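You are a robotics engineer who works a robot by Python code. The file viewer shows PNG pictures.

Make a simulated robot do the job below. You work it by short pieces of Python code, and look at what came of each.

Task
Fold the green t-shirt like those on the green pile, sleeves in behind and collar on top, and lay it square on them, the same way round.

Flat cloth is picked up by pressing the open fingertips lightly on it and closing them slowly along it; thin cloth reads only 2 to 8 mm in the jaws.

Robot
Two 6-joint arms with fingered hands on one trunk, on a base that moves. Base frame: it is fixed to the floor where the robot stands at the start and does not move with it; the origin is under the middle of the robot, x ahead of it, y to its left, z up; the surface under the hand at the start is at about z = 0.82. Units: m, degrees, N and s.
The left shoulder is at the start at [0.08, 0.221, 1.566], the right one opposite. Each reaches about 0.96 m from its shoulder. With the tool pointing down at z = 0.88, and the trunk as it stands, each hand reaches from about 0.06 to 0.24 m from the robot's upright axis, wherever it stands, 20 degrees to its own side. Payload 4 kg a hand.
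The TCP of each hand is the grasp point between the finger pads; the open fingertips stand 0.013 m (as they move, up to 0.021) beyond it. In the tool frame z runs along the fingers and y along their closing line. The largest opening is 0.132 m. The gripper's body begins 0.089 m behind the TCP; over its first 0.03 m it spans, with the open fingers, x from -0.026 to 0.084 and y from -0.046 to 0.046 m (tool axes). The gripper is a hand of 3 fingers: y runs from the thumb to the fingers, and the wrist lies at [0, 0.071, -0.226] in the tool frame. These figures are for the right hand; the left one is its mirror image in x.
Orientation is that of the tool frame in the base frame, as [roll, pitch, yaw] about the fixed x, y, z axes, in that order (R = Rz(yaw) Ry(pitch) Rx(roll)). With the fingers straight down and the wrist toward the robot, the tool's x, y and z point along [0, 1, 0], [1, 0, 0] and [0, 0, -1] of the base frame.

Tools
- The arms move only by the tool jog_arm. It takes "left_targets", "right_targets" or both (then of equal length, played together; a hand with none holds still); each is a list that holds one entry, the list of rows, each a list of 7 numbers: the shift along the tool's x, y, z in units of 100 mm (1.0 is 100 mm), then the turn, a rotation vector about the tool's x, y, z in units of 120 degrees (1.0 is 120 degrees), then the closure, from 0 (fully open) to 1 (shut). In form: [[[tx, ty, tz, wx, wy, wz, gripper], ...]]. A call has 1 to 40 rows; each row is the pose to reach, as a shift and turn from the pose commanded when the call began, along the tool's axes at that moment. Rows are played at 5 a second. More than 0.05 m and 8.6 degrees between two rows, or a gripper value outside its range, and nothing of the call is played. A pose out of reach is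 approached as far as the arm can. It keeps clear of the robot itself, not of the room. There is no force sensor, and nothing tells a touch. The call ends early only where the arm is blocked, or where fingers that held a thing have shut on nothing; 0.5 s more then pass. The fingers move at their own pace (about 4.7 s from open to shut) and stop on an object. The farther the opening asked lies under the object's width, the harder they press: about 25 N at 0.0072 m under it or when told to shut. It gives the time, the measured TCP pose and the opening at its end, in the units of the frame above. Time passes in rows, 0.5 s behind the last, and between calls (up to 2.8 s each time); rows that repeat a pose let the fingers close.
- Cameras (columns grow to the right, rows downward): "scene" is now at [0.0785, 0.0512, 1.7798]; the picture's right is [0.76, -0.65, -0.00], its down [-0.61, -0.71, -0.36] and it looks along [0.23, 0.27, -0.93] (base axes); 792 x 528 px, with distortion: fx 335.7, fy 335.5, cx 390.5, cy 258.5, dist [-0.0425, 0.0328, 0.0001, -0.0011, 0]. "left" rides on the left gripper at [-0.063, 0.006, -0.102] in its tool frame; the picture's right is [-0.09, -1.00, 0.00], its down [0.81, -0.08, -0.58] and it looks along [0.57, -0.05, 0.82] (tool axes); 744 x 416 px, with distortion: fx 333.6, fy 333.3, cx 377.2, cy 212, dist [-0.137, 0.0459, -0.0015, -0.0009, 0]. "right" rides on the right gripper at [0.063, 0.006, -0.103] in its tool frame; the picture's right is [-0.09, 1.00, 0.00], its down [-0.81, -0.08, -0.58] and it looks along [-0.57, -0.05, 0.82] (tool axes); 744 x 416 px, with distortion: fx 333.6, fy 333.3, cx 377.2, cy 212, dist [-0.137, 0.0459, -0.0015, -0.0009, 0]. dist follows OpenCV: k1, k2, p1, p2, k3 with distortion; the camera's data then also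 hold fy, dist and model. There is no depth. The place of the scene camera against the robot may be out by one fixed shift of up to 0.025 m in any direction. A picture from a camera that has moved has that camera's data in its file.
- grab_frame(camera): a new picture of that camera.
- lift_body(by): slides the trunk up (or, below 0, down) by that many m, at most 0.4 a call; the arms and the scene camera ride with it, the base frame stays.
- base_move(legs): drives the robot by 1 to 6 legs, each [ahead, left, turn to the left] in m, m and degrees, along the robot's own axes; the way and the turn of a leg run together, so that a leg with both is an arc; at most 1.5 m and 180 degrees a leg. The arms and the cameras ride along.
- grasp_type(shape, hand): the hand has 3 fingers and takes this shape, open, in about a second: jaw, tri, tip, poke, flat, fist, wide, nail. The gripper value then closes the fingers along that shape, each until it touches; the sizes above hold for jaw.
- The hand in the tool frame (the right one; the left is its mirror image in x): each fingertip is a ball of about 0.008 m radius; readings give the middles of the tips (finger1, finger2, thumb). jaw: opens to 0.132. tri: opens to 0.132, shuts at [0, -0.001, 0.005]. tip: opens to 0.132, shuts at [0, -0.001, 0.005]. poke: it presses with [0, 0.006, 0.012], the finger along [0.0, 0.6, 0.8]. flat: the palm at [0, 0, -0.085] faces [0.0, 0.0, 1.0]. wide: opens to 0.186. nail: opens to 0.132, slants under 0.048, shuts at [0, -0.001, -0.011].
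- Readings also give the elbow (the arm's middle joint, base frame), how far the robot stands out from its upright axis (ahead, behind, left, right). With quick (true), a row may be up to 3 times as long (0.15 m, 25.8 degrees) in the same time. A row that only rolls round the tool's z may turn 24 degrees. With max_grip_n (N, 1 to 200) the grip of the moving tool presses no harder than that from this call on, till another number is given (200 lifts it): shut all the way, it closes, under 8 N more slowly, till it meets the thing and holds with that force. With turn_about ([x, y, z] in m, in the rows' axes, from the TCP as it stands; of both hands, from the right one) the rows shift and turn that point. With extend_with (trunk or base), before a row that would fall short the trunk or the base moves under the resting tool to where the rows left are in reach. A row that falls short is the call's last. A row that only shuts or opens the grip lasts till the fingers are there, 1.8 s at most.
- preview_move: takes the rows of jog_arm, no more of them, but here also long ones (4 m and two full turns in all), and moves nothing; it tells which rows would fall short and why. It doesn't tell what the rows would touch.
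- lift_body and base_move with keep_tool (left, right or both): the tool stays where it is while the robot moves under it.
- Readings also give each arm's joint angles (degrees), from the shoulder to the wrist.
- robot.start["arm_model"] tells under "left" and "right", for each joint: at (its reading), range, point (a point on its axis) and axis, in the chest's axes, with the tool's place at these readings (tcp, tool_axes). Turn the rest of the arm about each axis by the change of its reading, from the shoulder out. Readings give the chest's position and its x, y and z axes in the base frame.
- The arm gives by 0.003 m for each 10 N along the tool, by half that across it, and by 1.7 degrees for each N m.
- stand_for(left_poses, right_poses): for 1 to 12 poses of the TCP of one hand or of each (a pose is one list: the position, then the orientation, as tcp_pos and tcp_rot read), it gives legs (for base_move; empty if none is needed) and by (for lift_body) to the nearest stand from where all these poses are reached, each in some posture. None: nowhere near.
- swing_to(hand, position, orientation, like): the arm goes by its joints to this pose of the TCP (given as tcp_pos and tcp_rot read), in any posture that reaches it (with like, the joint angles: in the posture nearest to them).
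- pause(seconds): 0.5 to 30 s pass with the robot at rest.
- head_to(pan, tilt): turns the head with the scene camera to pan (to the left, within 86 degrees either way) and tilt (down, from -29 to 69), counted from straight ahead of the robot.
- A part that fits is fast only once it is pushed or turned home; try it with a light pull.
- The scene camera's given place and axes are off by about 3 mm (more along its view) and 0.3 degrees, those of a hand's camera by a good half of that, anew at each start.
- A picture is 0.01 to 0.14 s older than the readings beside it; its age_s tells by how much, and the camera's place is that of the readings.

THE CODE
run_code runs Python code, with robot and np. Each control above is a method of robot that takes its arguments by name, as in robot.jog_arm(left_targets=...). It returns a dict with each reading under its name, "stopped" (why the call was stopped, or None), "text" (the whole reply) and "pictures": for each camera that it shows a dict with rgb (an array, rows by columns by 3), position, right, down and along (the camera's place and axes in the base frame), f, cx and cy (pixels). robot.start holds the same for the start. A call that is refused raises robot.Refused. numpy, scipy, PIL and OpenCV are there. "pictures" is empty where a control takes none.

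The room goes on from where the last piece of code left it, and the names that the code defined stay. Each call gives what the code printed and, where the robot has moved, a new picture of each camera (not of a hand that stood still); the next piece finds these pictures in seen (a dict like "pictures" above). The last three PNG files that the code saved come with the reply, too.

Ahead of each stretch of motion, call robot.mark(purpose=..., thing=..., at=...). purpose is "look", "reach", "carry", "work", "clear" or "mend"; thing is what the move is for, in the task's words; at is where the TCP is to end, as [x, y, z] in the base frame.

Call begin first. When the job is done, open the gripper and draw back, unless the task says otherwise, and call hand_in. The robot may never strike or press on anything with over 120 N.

Request:
begin()

```text
The code runs in /workdir/runs/start0.
time: 0.0
left_tcp_pos: [0.7288, 0.2221, 1.0421]
left_tcp_rot: [151.4, 0.1, 90.1]
left_gripper_width: 0.1319
left_shape: jaw
left_fingertips: [[-0.0126, 0.0733, 0.0054], [0.0126, 0.0738, 0.0046], [-0.0008, -0.0749, 0.0039]]
left_joint angles: [0.0, 36.7, 0.0, 57.8, 0.0, -105.6, 0.1]
left_elbow: [0.334, 0.221, 1.288]
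right_tcp_pos: [0.5718, 0.1027, 1.039]
right_tcp_rot: [180.0, 0.1, 90.0]
right_gripper_width: 0.1319
right_shape: jaw
right_fingertips: [[0.0121, 0.074, 0.0049], [-0.0119, 0.0742, 0.0047], [0.0002, -0.0748, 0.0037]]
right_joint angles: [-30.0, 50.1, 0.0, 31.5, 20.9, -115.9, 33.4]
right_elbow: [0.35, -0.065, 1.355]
trunk travel left (down, up): [-0.819, 0.021]
robot x, y, heading: [-0.0017, 0.0016, -0.4]
stands out: [0.81, 0.29, 0.29, 0.32]
chest position: [0.0056, 0.0015, 1.5662]
chest axes: [[1.0, 0.0, -0.0036], [0.0, 1.0, -0.001], [0.0036, 0.001, 1.0]]
head pan, tilt: [49.6, 68.8]
at 0 s; pictures: scene, right, left
```

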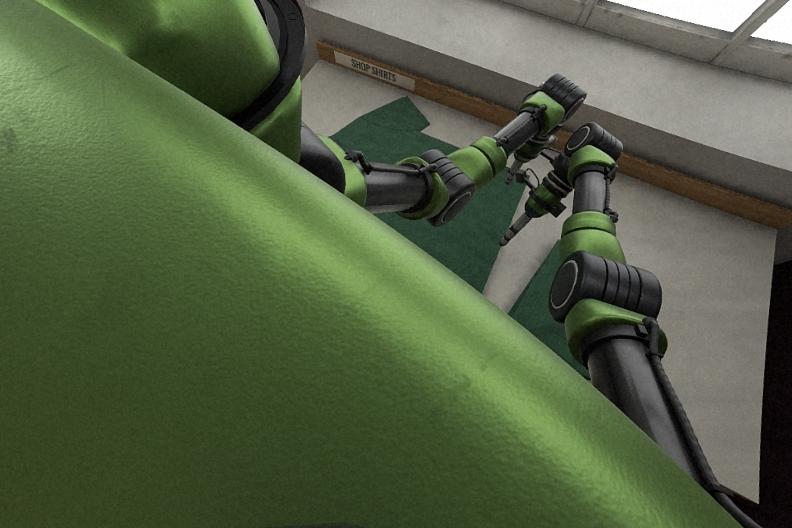

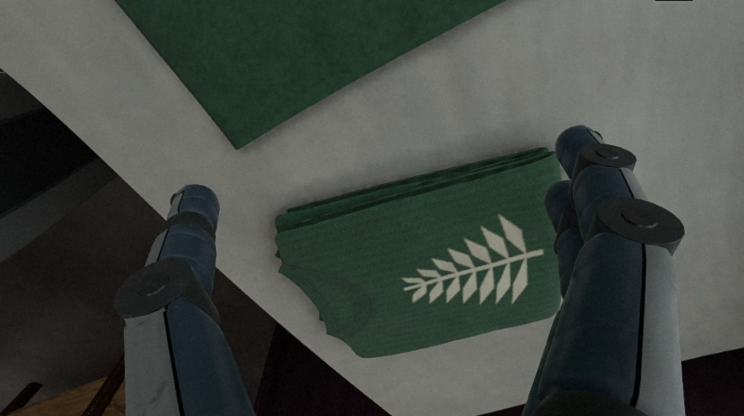

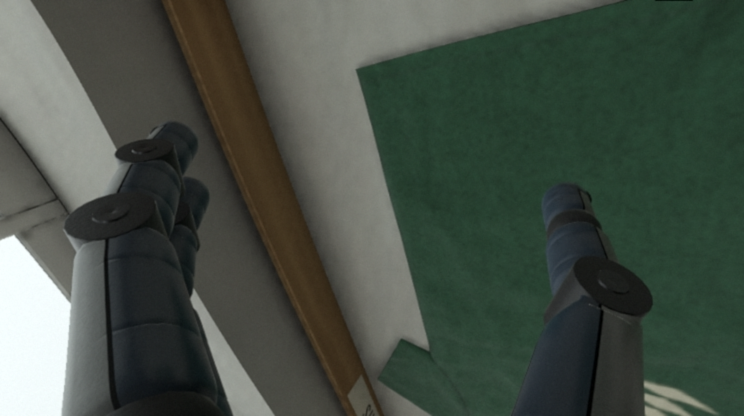

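```python
import json
s=robot.start
for k,v in s.items():
    if k not in('pictures','text'): print(k, v)
for c,p in s['pictures'].items():
    print(c,{k:(v if k!='rgb' else v.shape) for k,v in p.items()})
print([m for m in dir(robot) if not m.startswith('_')])
```

```text
stopped None
time 0.0
left_tcp_pos [0.7288, 0.2221, 1.0421]
left_tcp_rot [151.4, 0.1, 90.1]
left_gripper_width 0.1319
left_shape jaw
left_fingertips [[-0.0126, 0.0733, 0.0054], [0.0126, 0.0738, 0.0046], [-0.0008, -0.0749, 0.0039]]
left_joint angles [0.0, 36.7, 0.0, 57.8, 0.0, -105.6, 0.1]
left_elbow [0.334, 0.221, 1.288]
right_tcp_pos [0.5718, 0.1027, 1.039]
right_tcp_rot [180.0, 0.1, 90.0]
right_gripper_width 0.1319
right_shape jaw
right_fingertips [[0.0121, 0.074, 0.0049], [-0.0119, 0.0742, 0.0047], [0.0002, -0.0748, 0.0037]]
right_joint angles [-30.0, 50.1, 0.0, 31.5, 20.9, -115.9, 33.4]
right_elbow [0.35, -0.065, 1.355]
trunk travel left (down, up) [-0.819, 0.021]
robot x, y, heading [-0.0017, 0.0016, -0.4]
stands out [0.81, 0.29, 0.29, 0.32]
chest position [0.0056, 0.0015, 1.5662]
chest axes [[1.0, 0.0, -0.0036], [0.0, 1.0, -0.001], [0.0036, 0.001, 1.0]]
head pan, tilt [49.6, 68.8]
arm_model {'left': {'at': [0.02, 36.66, 0.0, 57.78, 0.02, -105.62, 0.09], 'range': [[-107.0, 107.0], [-66.0, 124.0], [0.0, 0.0], [2.0, 147.0], [-164.0, 164.0], [-115.0, 115.0], [-172.0, 172.0]], 'point': [[0.074, 0.2192, 0.1042], [0.0744, 0.2193, 0.0006], [0.1419, 0.2194, -0.0894], [0.3297, 0.2197, -0.2766], [0.4419, 0.2198, -0.3056], [0.6737, 0.2199, -0.2868], [0.6603, 0.2199, -0.3555]], 'axis': [[-0.0036, -0.001, 1.0], [0.0004, -1.0, -0.001], [0.0, 0.0, 0.0], [0.0004, -1.0, -0.001], [-0.9967, -0.0003, -0.0809], [0.0004, -1.0, -0.0006], [0.1904, -0.0005, 0.9817]], 'slides': [False, False, False, False, False, False,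 False], 'tcp': [0.7213, 0.2202, -0.5184], 'tool_axes': [[-0.0019, 1.0, 0.0009], [0.8744, 0.0012, 0.4852], [0.4852, 0.0017, -0.8744]]}, 'right': {'at': [-30.03, 50.07, 0.0, 31.51, 20.85, -115.86, 33.43], 'range': [[-107.0, 107.0], [-66.0, 124.0], [0.0, 0.0], [2.0, 147.0], [-164.0, 164.0], [-115.0, 115.0], [-172.0, 172.0]], 'point': [[0.074, -0.2224, 0.1038], [0.0744, -0.2223, 0.0002], [0.1493, -0.1791, -0.0717], [0.3452, -0.066, -0.2103], [0.4343, -0.0145, -0.2634], [0.6336, 0.1006, -0.2967], [0.5889, 0.1007, -0.3506]], 'axis': [[0.0036, 0.001, -1.0], [0.5005, -0.8657, 0.001], [0.0, 0.0, 0.0], [0.5005, -0.8657, 0.001], [0.8569, 0.4953, -0.1428], [0.4239, -0.8347, -0.3514], [-0.6377, 0.0005, -0.7703]], 'slides': [False, False, False, False, False, False, False], 'tcp': [0.5644, 0.1007, -0.5227], 'tool_axes': [[0.0006, 1.0, 0.0001], [1.0, -0.0006, 0.0067], [0.0067, 0.0001, -1.0]]}}
scene {'position': array([0.0785, 0.0512, 1.7798]), 'right': array([ 0.7615, -0.6482, -0.0021]), 'down': array([-0.6055, -0.7102, -0.3593]), 'along': array([ 0.2314,  0.2748, -0.9332]), 'f': 335.7, 'cx': 390.5, 'cy': 258.5, 'fy': 335.5, 'dist': array([-0.0425,  0.0328,  0.0001, -0.0011,  0.    ]), 'model': 'radial', 'age_s': 0.033, 'rgb': (528, 792, 3)}
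right {'position': array([0.578 , 0.1669, 1.14  ]), 'right': array([ 9.957e-01, -9.180e-02,  9.000e-04]), 'down': array([-0.0755, -0.8134,  0.5768]), 'along': array([-0.0523, -0.5745, -0.8169]), 'f': 333.6, 'cx': 377.2, 'cy': 212.0, 'fy': 333.3, 'dist': array([-0.137 ,  0.0459, -0.0015, -0.0009,  0.    ]), 'model': 'radial', 'age_s': 0.026, 'rgb': (416, 744, 3)}
left {'position': array([0.6847, 0.16  , 1.1351]), 'right': array([-0.8732, -0.0964, -0.4776]), 'down': array([-0.3454,  0.814 ,  0.4671]), 'along': array([ 0.3438,  0.5728, -0.7441]), 'f': 333.6, 'cx': 377.2, 'cy': 212.0, 'fy': 333.3, 'dist': array([-0.137 ,  0.0459, -0.0015, -0.0009,  0.    ]), 'model': 'radial', 'age_s': 0.034, 'rgb': (416, 744, 3)}
['Refused', 'start']
at 0 s; pictures: none, as the robot has not moved
```

```python
import cv2
from PIL import Image
robot.mark(purpose="look", thing="green t-shirt and green pile", at=[0.5718, 0.1027, 1.039])
r=robot.head_to(pan=12, tilt=55)
print(r['text'])
```

```text
time: 1.4
left_tcp_pos: [0.7282, 0.2223, 1.0418]
left_tcp_rot: [151.4, 0.1, 90.2]
left_gripper_width: 0.1319
left_shape: jaw
left_fingertips: [[-0.0126, 0.0733, 0.0054], [0.0126, 0.0738, 0.0046], [-0.0008, -0.0749, 0.0039]]
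left_joint angles: [0.1, 36.6, 0.0, 57.9, 0.1, -105.7, 0.1]
left_elbow: [0.334, 0.221, 1.288]
right_tcp_pos: [0.5722, 0.1027, 1.0391]
right_tcp_rot: [-179.9, 0.2, 90.0]
right_gripper_width: 0.1319
right_shape: jaw
right_fingertips: [[0.0121, 0.074, 0.0049], [-0.0119, 0.0742, 0.0047], [0.0002, -0.0748, 0.0037]]
right_joint angles: [-30.0, 50.4, 0.0, 30.9, 20.8, -115.7, 33.3]
right_elbow: [0.351, -0.064, 1.356]
trunk travel left (down, up): [-0.819, 0.021]
robot x, y, heading: [-0.0017, 0.0016, -0.4]
stands out: [0.81, 0.29, 0.29, 0.32]
chest position: [0.0056, 0.0015, 1.5662]
chest axes: [[1.0, 0.0, -0.0036], [0.0, 1.0, -0.001], [0.0036, 0.001, 1.0]]
head pan, tilt: [12.2, 55.1]
at 1 s; pictures: scene
```

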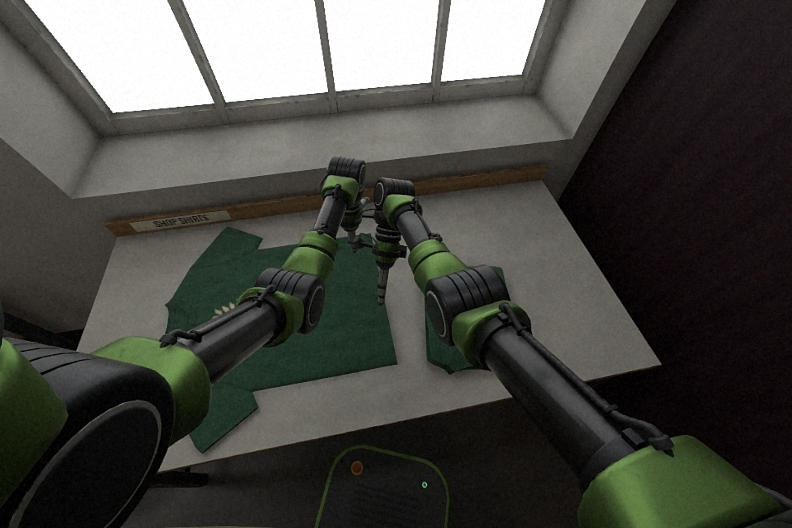

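```python
def proj(p,P):
    P=np.asarray(P,float); d=P-np.asarray(p['position'])
    x=d@np.asarray(p['right']); y=d@np.asarray(p['down']); z=d@np.asarray(p['along'])
    z=np.where(z>1e-3,z,np.nan)
    x=x/z;y=y/z
    k1,k2,p1,p2,k3=p['dist']; r2=x*x+y*y
    rad=1+k1*r2+k2*r2*r2+k3*r2**3
    xd=x*rad+2*p1*x*y+p2*(r2+2*x*x); yd=y*rad+p1*(r2+2*y*y)+2*p2*x*y
    return np.stack([p['f']*xd+p['cx'],p['fy']*yd+p['cy']],-1)
def ray(p,u,v):
    K=np.array([[p['f'],0,p['cx']],[0,p['fy'],p['cy']],[0,0,1]])
    n=cv2.undistortPointsIter(np.array([[[u,v]]],float),K,np.array(p['dist']),None,None,(3,100,1e-9))[0,0]
    d=n[0]*np.asarray(p['right'])+n[1]*np.asarray(p['down'])+np.asarray(p['along'])
    return d/np.linalg.norm(d)
def hit(p,u,v,z=0.82):
    d=ray(p,u,v); o=np.asarray(p['position']); return o+d*(z-o[2])/d[2]
def tri(obs):
    A=np.zeros((3,3));b=np.zeros(3)
    for p,u,v in obs:
        d=ray(p,u,v);M=np.eye(3)-np.outer(d,d);A+=M;b+=M@np.asarray(p['position'])
    X=np.linalg.solve(A,b)
    return X,[np.round(proj(p,X)-[u,v],1) for p,u,v in obs]
def ortho(p,z=0.82,xr=(0.2,1.1),yr=(-0.6,1.1),res=0.0015,gain=1.6,grid=True):
    xs=np.arange(xr[1],xr[0],-res); ys=np.arange(yr[1],yr[0],-res)
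    X,Y=np.meshgrid(xs,ys,indexing='ij')
    uv=proj(p,np.stack([X,Y,np.full_like(X,z)],-1))
    uv=np.nan_to_num(uv,nan=-10).astype(np.float32)
    im=cv2.remap(p['rgb'],uv[...,0],uv[...,1],cv2.INTER_CUBIC)
    im=np.clip(im.astype(float)*gain,0,255).astype(np.uint8).copy()
    if grid:
        ov=im.copy()
        for x in np.arange(np.ceil(xr[0]*10)/10,xr[1],0.1):
            r_=int(round((xr[1]-x)/res)); cv2.line(ov,(0,r_),(im.shape[1],r_),(255,255,0),1); cv2.putText(im,'%.1f'%x,(2,r_-2),0,0.45,(255,255,0),1);cv2.putText(ov,'%.1f'%x,(2,r_-2),0,0.45,(255,255,0),1)
        for y in np.arange(np.ceil(yr[0]*10)/10,yr[1],0.1):
            c_=int(round((yr[1]-y)/res)); cv2.line(ov,(c_,0),(c_,im.shape[0]),(255,255,0),1); cv2.putText(im,'%.1f'%y,(c_+2,12),0,0.45,(255,255,0),1);cv2.putText(ov,'%.1f'%y,(c_+2,12),0,0.45,(255,255,0),1)
        im=cv2.addWeighted(im,0.7,ov,0.3,0)
    return im
def save(im,name): Image.fromarray(im).save(name)
def big(p,k=2,gain=1.5,box=None):
    im=p['rgb']
    if box: im=im[box[1]:box[3],box[0]:box[2]]
    return np.clip(cv2.resize(im,None,fx=k,fy=k,interpolation=cv2.INTER_CUBIC).astype(float)*gain,0,255).astype(np.uint8)
S1=seen['scene']; R0=s['pictures']['right']; L0=s['pictures']['left']; S0=s['pictures']['scene']
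print({k:v for k,v in S1.items() if k!='rgb'})
save(ortho(S1),'o1.png'); save(ortho(R0,xr=(0.2,0.9),yr=(-0.5,0.4),res=0.001),'o2.png'); save(ortho(L0,xr=(0.3,1.1),yr=(0,1.1),res=0.001),'o3.png')
```

```text
{'position': array([0.1209, 0.02  , 1.7979]), 'right': array([ 2.106e-01, -9.776e-01,  2.000e-04]), 'down': array([-0.8035, -0.1733, -0.5695]), 'along': array([ 0.5567,  0.1198, -0.822 ]), 'f': 335.7, 'cx': 390.5, 'cy': 258.5, 'fy': 335.5, 'dist': array([-0.0425,  0.0328,  0.0001, -0.0011,  0.    ]), 'model': 'radial', 'age_s': 0.035}
at 1 s; pictures: o1.png, o2.png, o3.png
```

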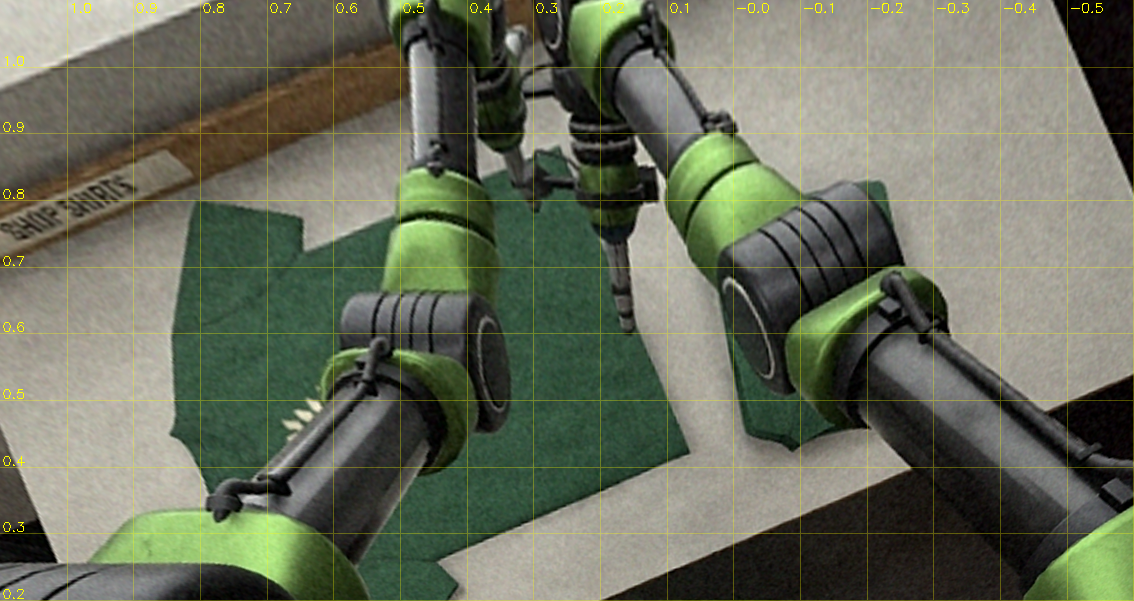

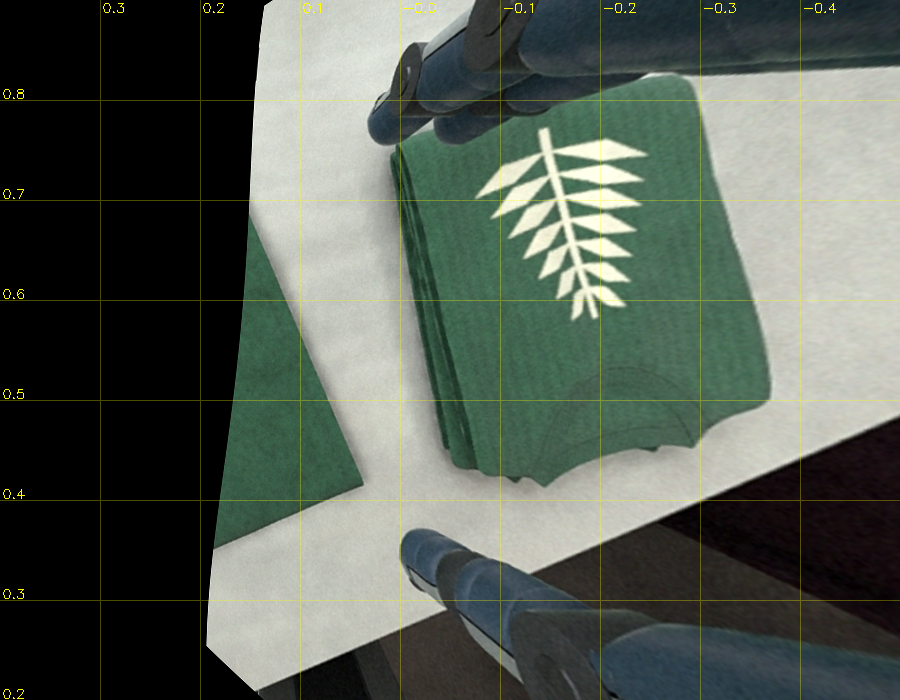

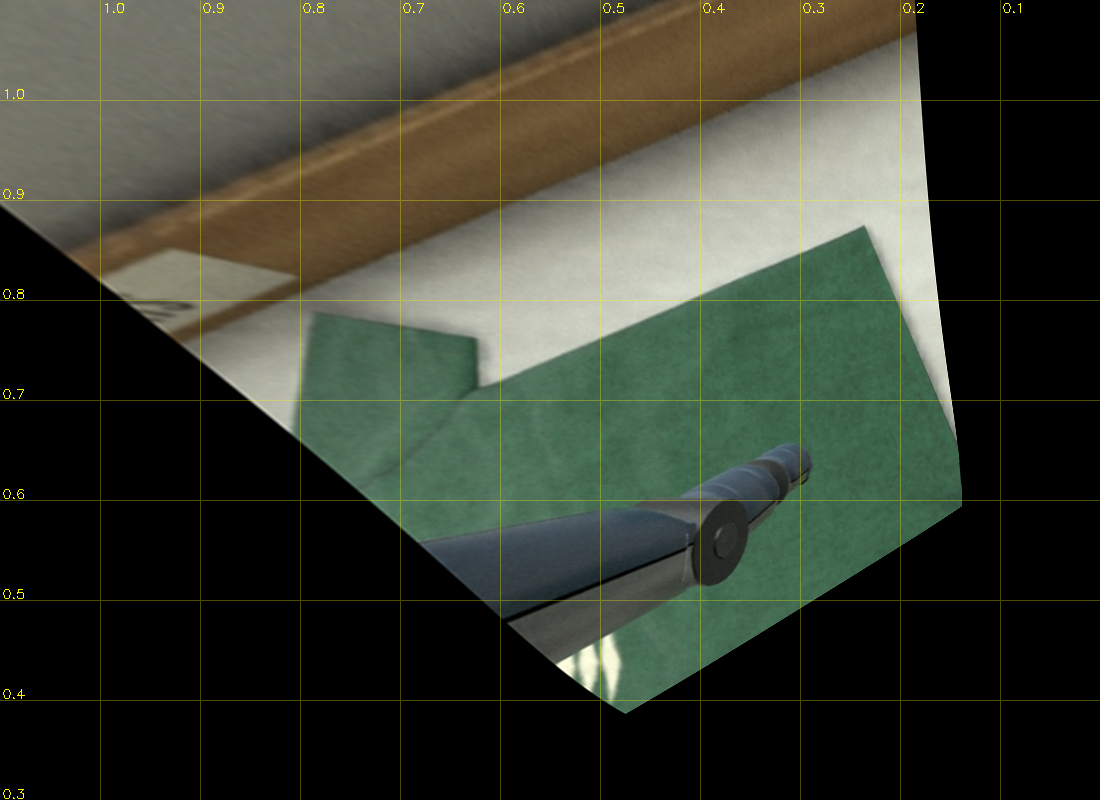

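```python
import time
save(big(R0,3,2.0,(230,110,620,400)),'a.png')
save(big(S1,3,1.8,(130,200,540,470)),'b.png')
save(big(S0,3,1.8,(300,70,620,400)),'c.png')
import os; print(os.cpu_count())
try:
    import numba; print('numba')
except Exception as e: print(e)
import shutil; print(shutil.which('gcc'),shutil.which('cc'))
```

```text
2
No module named 'numba'
None None
at 1 s; pictures: a.png, b.png, c.png
```

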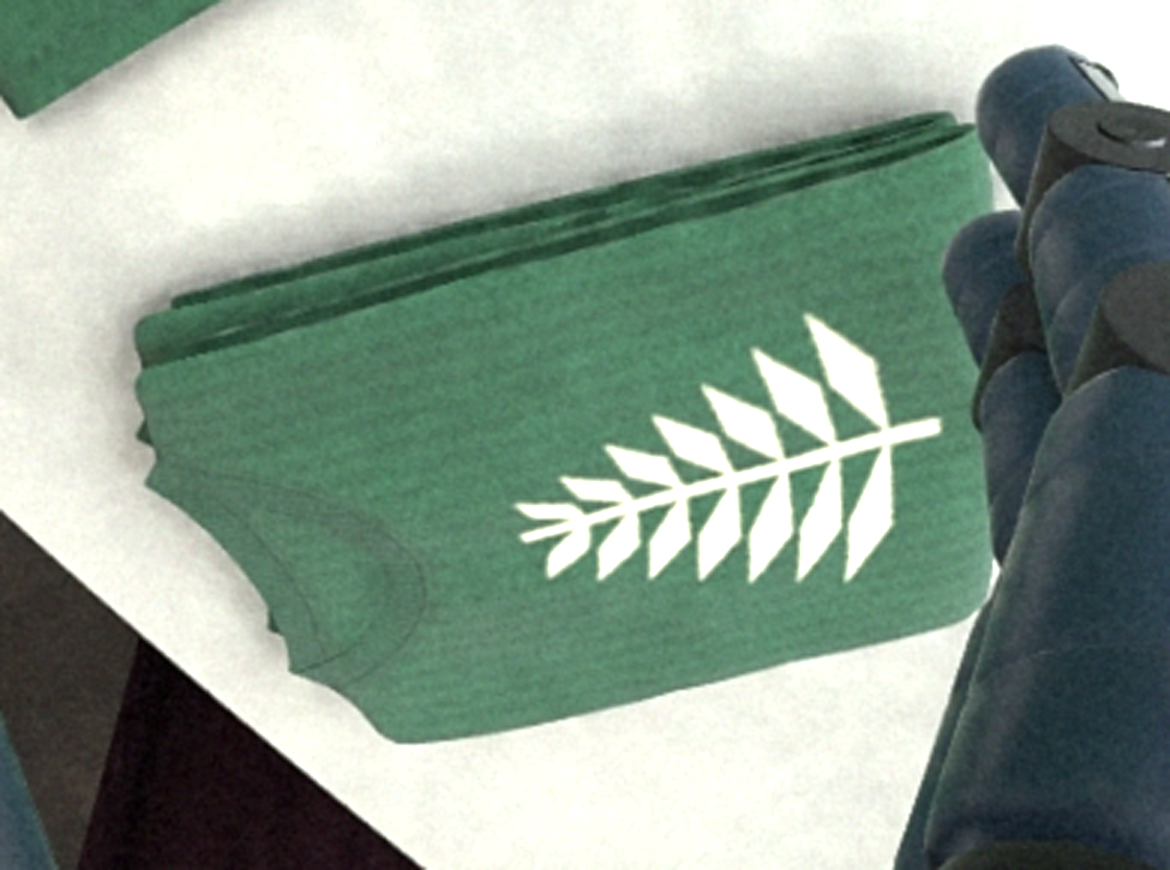

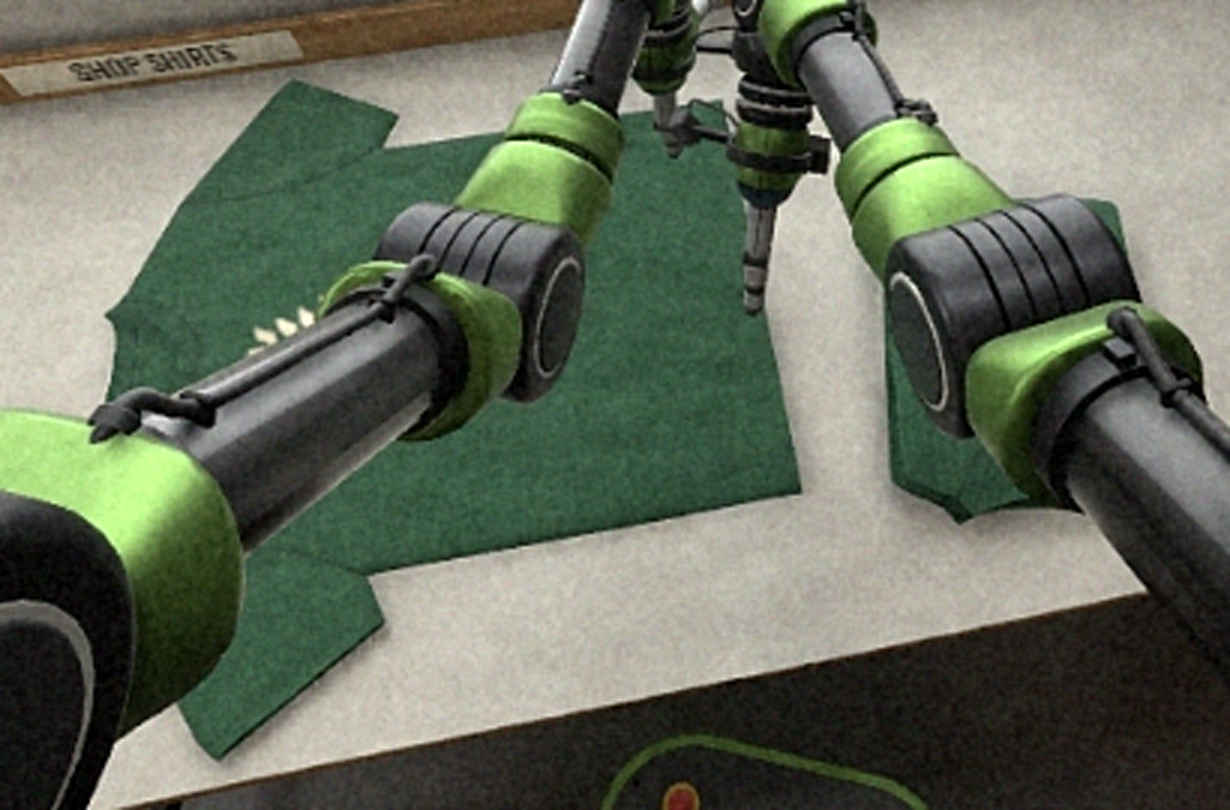

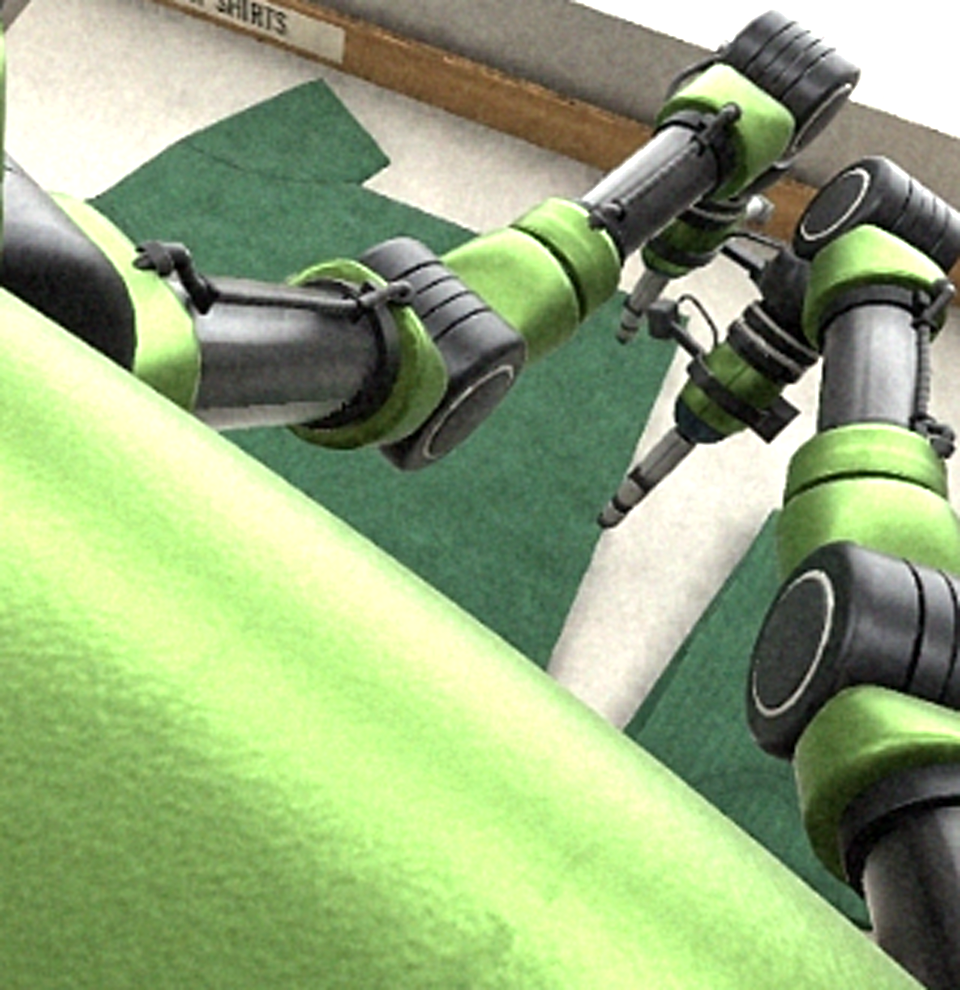

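```python
from scipy.spatial.transform import Rotation as Rot
from scipy.optimize import least_squares
AM=s['arm_model']
IDX=[0,1,3,4,5,6]
def rotm(ax,deg):
    ax=np.asarray(ax,float);ax=ax/np.linalg.norm(ax);t=np.radians(deg)
    K=np.array([[0,-ax[2],ax[1]],[ax[2],0,-ax[0]],[-ax[1],ax[0],0]])
    return np.eye(3)+np.sin(t)*K+(1-np.cos(t))*K@K
def fk(h,q,full=False):
    m=AM[h];R=np.eye(3);t=np.zeros(3);pts=[];axs=[]
    for qi,i in zip(q,IDX):
        p=np.array(m['point'][i]);pts.append(R@p+t);axs.append(R@np.array(m['axis'][i]))
        Ri=rotm(m['axis'][i],qi-m['at'][i]);ti=p-Ri@p
        t=R@ti+t;R=R@Ri
    P=R@np.array(m['tcp'])+t;RR=R@np.array(m['tool_axes']).T
    return (P,RR,pts,axs) if full else (P,RR)
LIM=np.array([AM['left']['range'][i] for i in IDX])
def ik(h,P,R,q0,lim=True,it=60):
    q=np.array(q0,float)
    for k in range(it):
        p,r_,pts,axs=fk(h,q,True)
        e=np.r_[P-p,0.3*Rot.from_matrix(R@r_.T).as_rotvec()]
        if np.linalg.norm(e)<1e-5:break
        J=np.array([np.r_[np.cross(a,p-c),0.3*a] for a,c in zip(axs,pts)]).T
        dq=np.degrees(J.T@np.linalg.solve(J@J.T+1e-4*np.eye(6),e))
        dq*=min(1,15/np.abs(dq).max());q+=dq
        if lim:q=np.clip(q,LIM[:,0],LIM[:,1])
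    return q,np.linalg.norm(e)
def RPY(r_,p_,y_): return Rot.from_euler('xyz',[r_,p_,y_],degrees=True).as_matrix()
def rpy(R): return np.round(Rot.from_matrix(R).as_euler('xyz',degrees=True),1)
np.set_printoptions(suppress=True,precision=4,linewidth=160)
# scene cam vs. right thumb tip
Rr=RPY(*r['right_tcp_rot']);th=np.array(r['right_tcp_pos'])+Rr@np.array(r['right_fingertips'][2])
print('thumb',th,(proj(S1,th)-[130,200]+0.5)*3,(proj(S0,th)-[300,70]+.5)*3)
Rl=RPY(*r['left_tcp_rot']);th=np.array(r['left_tcp_pos'])+Rl@np.array(r['left_fingertips'][2])
print('thumbL',th,(proj(S1,th)-[130,200]+.5)*3,(proj(S0,th)-[300,70]+.5)*3)
def px(x,y,o,k=3): return (o[0]+(x+.5)/k-.5,o[1]+(y+.5)/k-.5)
print('hem near',tri([(R0,*px(21,119,(230,110))),(S1,*px(801,492,(130,200)))]))
print('pile collar',tri([(R0,*px(146,484,(230,110))),(S1,*px(962,523,(130,200)))]))
print('pile far right',tri([(R0,*px(985,612,(230,110))),(S1,*px(1113,203,(130,200)))]))
print('hem far',tri([(L0,357,68.5),(S1,*px(722,101,(130,200)))]))
print('sleeve far',tri([(L0,402,339),(S1,*px(398,115,(130,200)))]))
```

```text
thumb [0.4974 0.1029 1.0355] [780.7266 316.4076] [629.6237 538.5276]
thumbL [0.6643 0.2212 1.0025] [698.3418 157.9785] [644.4657 351.1306]
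hem near (array([0.4214, 0.0552, 0.8396]), [array([-8. , -9.2]), array([ 3.8, -1.3])])
pile collar (array([ 0.4243, -0.0968,  0.8552]), [array([-9. , -7.5]), array([ 3.9, -3.1])])
pile far right (array([ 0.7871, -0.2086,  0.8744]), [array([0.7, 0.3]), array([-0. ,  0.3])])
hem far (array([0.8618, 0.2428, 0.8406]), [array([-1.8, 12.5]), array([3.2, 0.9])])
sleeve far (array([0.7683, 0.6454, 0.8137]), [array([-4.7,  1.9]), array([0.5, 2.2])])
at 1 s; pictures: none, as the robot has not moved
```

```python
thR=np.array(r['right_tcp_pos'])+Rr@np.array(r['right_fingertips'][2]); thL=np.array(r['left_tcp_pos'])+Rl@np.array(r['left_fingertips'][2])
def sh(p,d):
    q=dict(p);q['position']=np.array(p['position'])+d;return q
b_=(130,200);c_=(300,70);a_=(230,110)
def res(x):
    d=x[:3];z=x[3];zp=x[4];A=sh(S1,d);B=sh(S0,d);e=[]
    e+=[proj(A,thR)-px(753,304,b_),proj(B,thR)-px(607,518,c_),proj(A,thL)-px(674,149,b_),proj(B,thL)-px(624,335,c_)]
    e+=[proj(A,hit(R0,*px(21,119,a_),z))-px(801,492,b_)]
    e+=[proj(A,hit(L0,357,68.5,z))-px(722,101,b_)]
    e+=[proj(A,hit(L0,402,339,z))-px(398,115,b_),proj(B,hit(L0,402,339,z))-px(390,161,c_)]
    e+=[proj(A,hit(L0,377,378,z))-px(294,80,b_),proj(B,hit(L0,377,378,z))-px(322,78,c_)]
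    e+=[proj(A,hit(R0,*px(146,484,a_),zp))-px(962,523,b_)]
    return np.concatenate(e)
o=least_squares(res,[0,0,0,0.82,0.86]);print(o.x,np.round(o.fun,1))
DSH=o.x[:3]
save(big(L0,3,1.6,(320,40,520,416)),'a.png')
save(ortho(R0,z=o.x[4],xr=(0.35,0.85),yr=(-0.4,0.1),res=0.0005),'o2.png')
```

```text
[ 0.005  -0.0239 -0.0098  0.8318  0.8458] [-0.7  2.1 -0.  -0.6 -0.7  0.8  0.1 -1.5  0.1 -0.9 -0.5  0.3 -0.2  1.6 -0.4  0.1  0.1  0.9 -0.1 -0.2  3.3 -2.5]
at 1 s; pictures: a.png, o2.png
```

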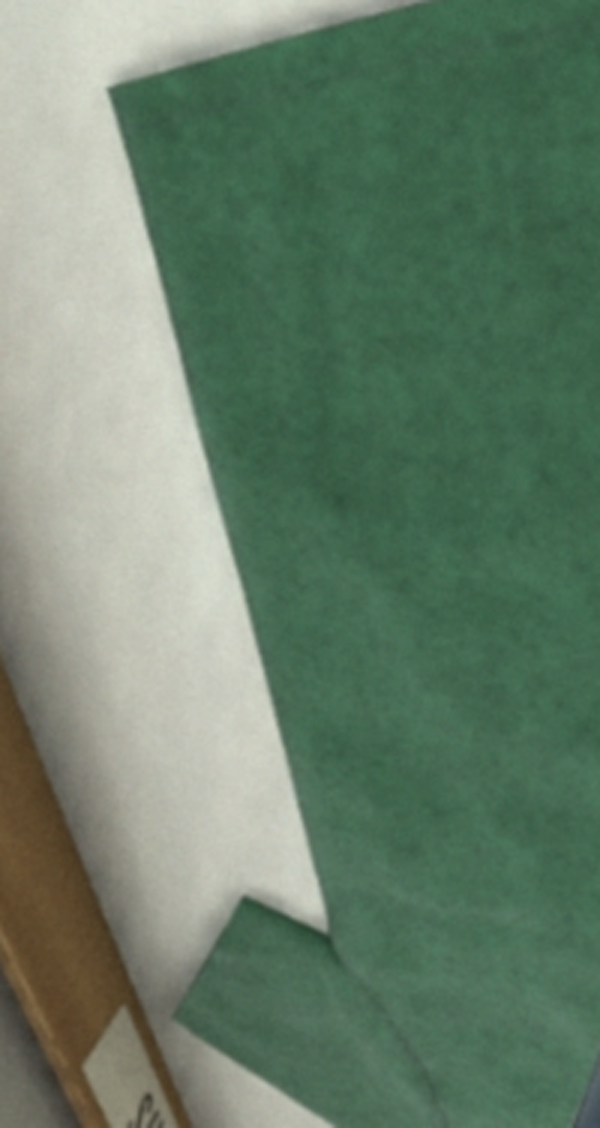

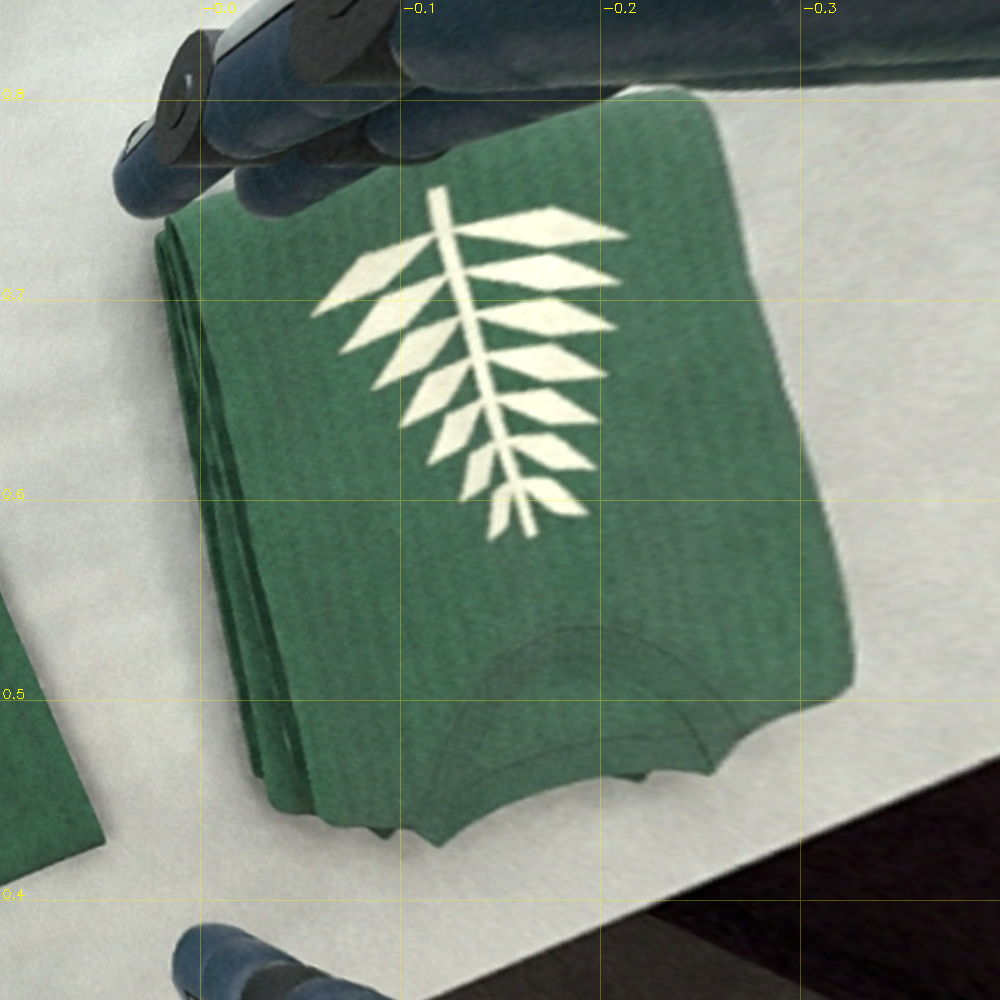

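```python
def sols(h,P,R,n=10,seed=0):
    rg=np.random.default_rng(seed);out=[]
    seeds=[[0,50,50,a,b,c] for a in(-120,0,120) for b in(-70,70) for c in(-120,0,120)]
    for q0 in seeds:
        q,e=ik(h,np.array(P,float),R,q0,it=40)
        if e<1e-3 and not any(np.abs(q-o_).max()<3 for o_ in out):out.append(q)
    return out
def marg(q): return np.minimum(q-LIM[:,0],LIM[:,1]-q).min()
t0=time.time()
for cz in (1.566,1.45,1.35):
  for yaw in (90,-90,0,180):
    for x in (0.40,0.52,0.64,0.74):
      line=''
      for z in (0.84,1.08):
        ss=sols('left',[x,0.33,z-cz],RPY(180,0,yaw))
        ss.sort(key=lambda q:-marg(q))
        line+=' | '+(str(np.round(ss[0]).astype(int))+' m%d n%d'%(marg(ss[0]),len(ss)) if ss else '-')
      print(cz,yaw,x,line)
print(time.time()-t0)
```

```text
1.566 90 0.4  | [  16    9   64  -11 -112  -16] m3 n1 | -
1.566 90 0.52  | - | -
1.566 90 0.64  | - | -
1.566 90 0.74  | - | -
1.566 -90 0.4  | [ 24 -12  87  24 -40 143] m29 n2 | [ 23 -13 128  15 -78 158] m13 n1
1.566 -90 0.52  | [ 16   5  69  18 -36 153] m19 n2 | [ 16   4 111  11 -76 165] m7 n1
1.566 -90 0.64  | [ 13  31  29  21 -23 151] m21 n2 | [ 13  21  88   9 -70 167] m4 n1
1.566 -90 0.74  | - | [ 11  38  60   8 -59 168] m4 n1
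1.566 0 0.4  | [  7  -5  80 -41 -74 -86] m40 n2 | [  7  -5 121 139 105  68] m9 n2
1.566 0 0.52  | [  5  15  55 -42 -72 -81] m43 n2 | [  5  12 100 139 104  71] m10 n2
1.566 0 0.64  | - | [   4   31   72  -40  -98 -102] m17 n2
1.566 0 0.74  | - | [  3  56  26 140  82  93] m23 n2
1.566 180 0.4  | [ 29   2  72  34 -96  58] m19 n2 | -
1.566 180 0.52  | [ 22  23  43  37 -85  58] m29 n2 | -
1.566 180 0.64  | - | [  18   36   64   40 -109   83] m6 n2
1.566 180 0.74  | - | -
1.45 90 0.4  | - | -
1.45 90 0.52  | - | -
1.45 90 0.64  | - | -
1.45 90 0.74  | - | -
1.45 -90 0.4  | [ 24 -16 110  18 -58 152] m20 n2 | [  23   -2  141   15 -101  164] m6 n1
1.45 -90 0.52  | [ 16   1  93  13 -56 160] m11 n1 | [ 16  13 122  11 -96 168] m3 n1
1.45 -90 0.64  | [ 13  20  68  11 -50 163] m8 n1 | [ 13  27  98   8 -87 170] m2 n1
1.45 -90 0.74  | [ 11  46  24  13 -31 161] m11 n1 | [ 11  42  73   7 -75 170] m1 n1
1.45 0 0.4  | [  7  -8 103 -40 -89 -98] m25 n2 | -
1.45 0 0.52  | [  5  10  82 -40 -89 -96] m26 n2 | -
1.45 0 0.64  | [  4  33  48 -40 -81 -87] m34 n2 | [  4  36  84 137 110  67] m5 n2
1.45 0 0.74  | - | [   3   54   50  -40  -98 -102] m16 n2
1.45 180 0.4  | [  29   -2   96 -143  112 -110] m2 n2 | -
1.45 180 0.52  | [  22   16   75   38 -104   73] m10 n2 | -
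1.45 180 0.64  | [ 18  41  34  38 -89  67] m25 n2 | -
1.45 180 0.74  | - | [  15   61   36   40 -105   83] m9 n2
1.35 90 0.4  | - | -
1.35 90 0.52  | - | -
1.35 90 0.64  | - | -
1.35 90 0.74  | - | -
1.35 -90 0.4  | [ 24 -14 125  15 -74 157] m14 n1 | -
1.35 -90 0.52  | [ 16   3 108  11 -73 164] m8 n1 | [  16   24  126   11 -112  171] m0 n1
1.35 -90 0.64  | [ 13  20  85   9 -66 167] m5 n1 | [  13   36  102    8 -100  172] m0 n1
1.35 -90 0.74  | [ 11  38  56   8 -55 167] m4 n1 | [ 11  49  78   7 -87 172] m0 n1
1.35 0 0.4  | [  7  -7 118 139 102  71] m12 n2 | -
1.35 0 0.52  | [  5  11  98 139 101  74] m13 n2 | -
1.35 0 0.64  | [  4  30  69 140  95  81] m20 n2 | -
1.35 0 0.74  | - | [   3   59   56  -42 -107 -109] m7 n2
1.35 180 0.4  | - | -
1.35 180 0.52  | - | -
1.35 180 0.64  | [  18   36   60   40 -106   80] m9 n2 | -
1.35 180 0.74  | - | [  15   65   45   43 -115   92] m0 n2
20.518396615982056
at 1 s; pictures: none, as the robot has not moved
```

```python
TH=22.5
Tq=rotm([0,0,1],TH)   # table axes a,b in base frame
def ab(P): return Tq.T@np.asarray(P,float)
def xy(A): return Tq@np.asarray(A,float)
A1=sh(S1,DSH)
for n,(u,v,z) in dict(foot=(207,480,0.03),foot2=(165,478,0.03),tabFR=(661,364,.82),tabBR=(543,180,.82),tabBL=(117,237,.82),tabL=(80,345,.82),tabF=(165,471,.82),tabF2=(500,399,.82),
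    baseF=(390,452,0.3),baseL=(322,500,0.3),baseR=(449,500,0.3)).items(): print(n,hit(A1,u,v,z),ab(hit(A1,u,v,z)))
for n,(x,y) in dict(hemN=(801,492),hemF=(722,101),pitN=(368,575),slN1=(384,621),slN2=(219,759),pitF=(384,149),slF1=(398,115),slF2=(294,80),colF=(105,314),shF=(178,209)).items():
    print(n,ab(hit(A1,*px(x,y,b_),0.828)))
print(ab(hit(R0,*px(21,119,a_),0.828)),ab(hit(L0,357,68.5,0.828)),ab(hit(L0,402,339,0.828)),ab(hit(L0,377,378,0.828)))
save(big(S1,3,3.5,(0,300,480,528)),'a.png')
```

```text
foot [-0.0152  0.7915  0.03  ] [0.2888 0.7371 0.03  ]
foot2 [-0.0457  0.9756  0.03  ] [0.3311 0.9188 0.03  ]
tabFR [ 0.5819 -0.7139  0.82  ] [ 0.2644 -0.8823  0.82  ]
tabBR [ 1.3138 -0.4098  0.82  ] [ 1.057  -0.8813  0.82  ]
tabBL [0.6627 1.1507 0.82  ] [1.0526 0.8095 0.82  ]
tabL [0.277 0.98  0.82 ] [0.6309 0.7994 0.82  ]
tabF [0.044  0.5441 0.82  ] [0.2489 0.4858 0.82  ]
tabF2 [ 0.3866 -0.2553  0.82  ] [ 0.2595 -0.3838  0.82  ]
baseF [0.2395 0.0218 0.3   ] [ 0.2296 -0.0716  0.3   ]
baseL [0.0385 0.2305 0.3   ] [0.1238 0.1982 0.3   ]
baseR [ 0.1351 -0.2204  0.3   ] [ 0.0405 -0.2553  0.3   ]
hemN [ 0.4048 -0.123   0.828 ]
hemF [ 0.893  -0.1187  0.828 ]
pitN [0.3997 0.2821 0.828 ]
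slN1 [0.3567 0.2661 0.828 ]
slN2 [0.2709 0.3973 0.828 ]
pitF [0.8932 0.2872 0.828 ]
slF1 [0.9427 0.2725 0.828 ]
slF2 [1.0235 0.4037 0.828 ]
colF [0.7229 0.5738 0.828 ]
shF [0.8487 0.5175 0.828 ]
[ 0.4038 -0.124   0.828 ] [ 0.8914 -0.1166  0.828 ] [0.9348 0.2763 0.828 ] [1.0196 0.4076 0.828 ]
at 1 s; pictures: a.png
```

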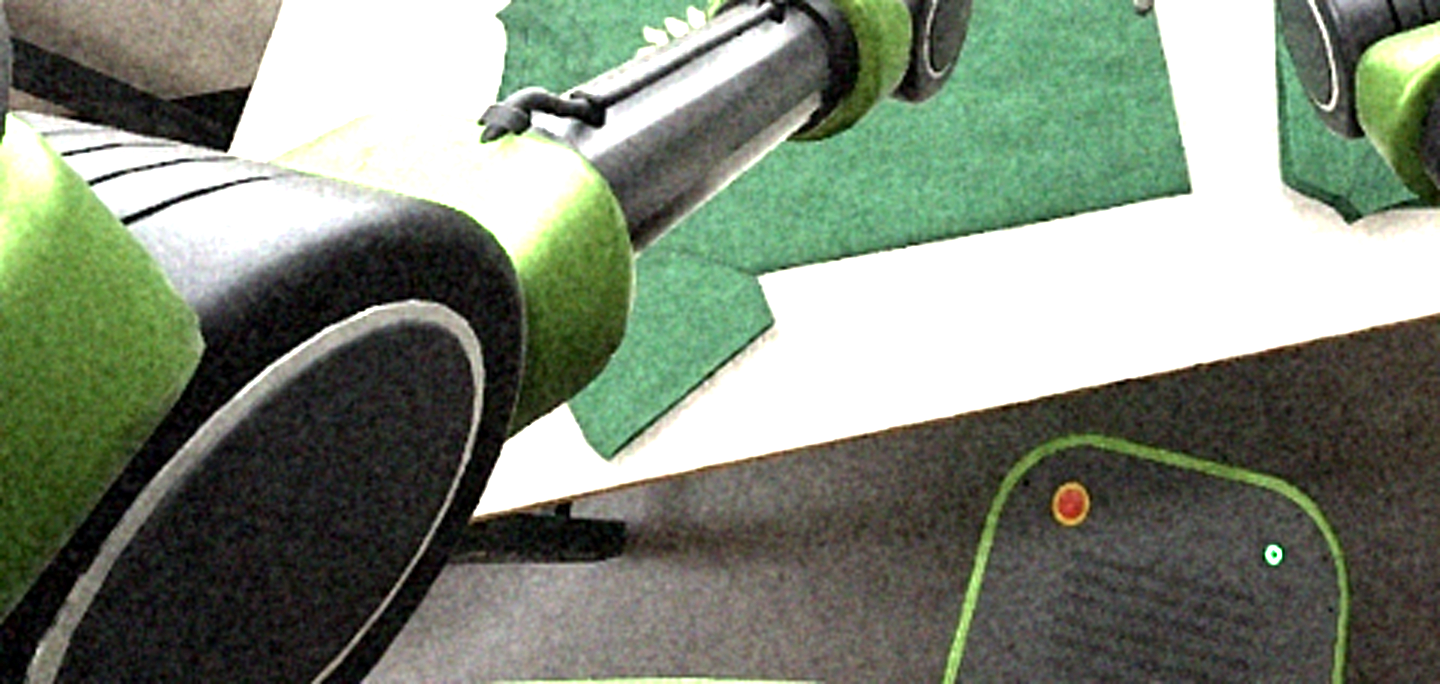

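```python
ST={}
def upd(r_):
    global ST
    ST={k:v for k,v in r_.items() if k not in('pictures','text')}
    return r_
def meas(h): return np.array(ST[h+'_tcp_pos']),RPY(*ST[h+'_tcp_rot'])
def qnow(h): return np.array(ST[h+'_joint angles'])[IDX]
def chest(): return np.array(ST['chest position']),np.array(ST['chest axes']).T
def show():
    for h in('left','right'):
        P,R=meas(h);print(h,'ab',np.round(ab(P),4),rpy(Tq.T@R),'w',ST[h+'_gripper_width'],'q',qnow(h))
    b=ST['robot x, y, heading'];print('t',ST['time'],'base ab',np.round(ab([b[0],b[1],0])[:2],3),round(b[2]-TH,1),'chest z',ST['chest position'][2],'stopped',ST['stopped'])
def leg_to(a,b,hd):
    x,y,h0=ST['robot x, y, heading'];d=xy([a,b,0])-[x,y,0];t=hd+TH-h0
    v=rotm([0,0,1],-(h0+t/2))@d/np.sinc(np.radians(t)/2/np.pi)
    return [float(v[0]),float(v[1]),float(t)]
upd(r)
lg=leg_to(0.01,0.213,-0.3);print(lg)
robot.mark(purpose="reach", thing="green t-shirt", at=list(xy([0.515,0.52,0.95])))
r=upd(robot.base_move(legs=[lg]));show()
```

```text
[-0.031873293236758596, 0.21012727038170154, 22.599999999999998]
left ab [0.7388 0.4318 1.0421] [151.5   0.1  90. ] w 0.1319 q [   0.    36.7   57.7    0.1 -105.6    0.1]
right ab [0.5821 0.3127 1.039 ] [-179.9    0.1   89.9] w 0.1319 q [ -30.    50.4   30.9   20.8 -115.7   33.3]
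t 4.2 base ab [0.014 0.211] -0.3 chest z 1.5663 stopped None
at 4 s; pictures: scene, right, left
```

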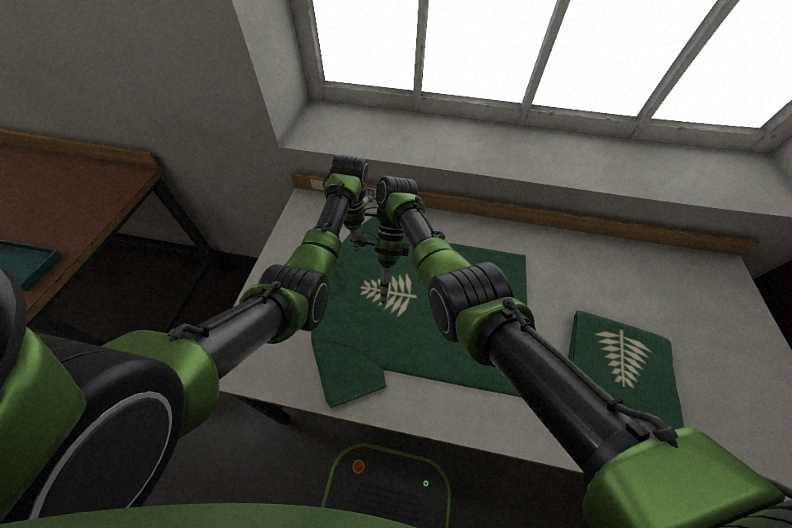

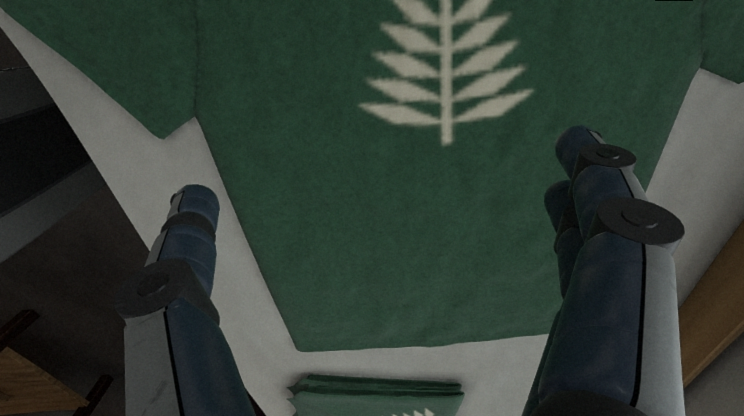

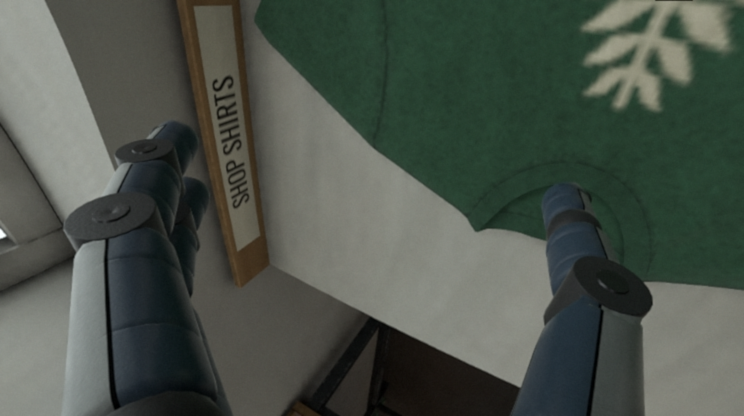

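```python
show()
S2,R2,L2=seen['scene'],seen['right'],seen['left']
save(big(L2,4,2.2,(430,110,700,310)),'a.png')
save(big(R2,4,2.2,(260,300,560,416)),'b.png')
def orthoT(p,z=0.825,ar=(0.2,1.1),br=(-0.6,0.85),res=0.0013,gain=1.7,grid=True):
    q=dict(p)
    for k in('position','right','down','along'): q[k]=Tq.T@np.asarray(p[k])
    return ortho(q,z,ar,br,res,gain,grid)
def SC(p,hd=None):
    hd=ST['robot x, y, heading'][2] if hd is None else hd
    return sh(p,rotm([0,0,1],hd+0.4)@DSH)
save(orthoT(SC(S2)),'c.png')
```

```text
left ab [0.7388 0.4318 1.0421] [151.5   0.1  90. ] w 0.1319 q [   0.    36.7   57.7    0.1 -105.6    0.1]
right ab [0.5821 0.3127 1.039 ] [-179.9    0.1   89.9] w 0.1319 q [ -30.    50.4   30.9   20.8 -115.7   33.3]
t 4.2 base ab [0.014 0.211] -0.3 chest z 1.5663 stopped None
at 4 s; pictures: a.png, b.png, c.png
```

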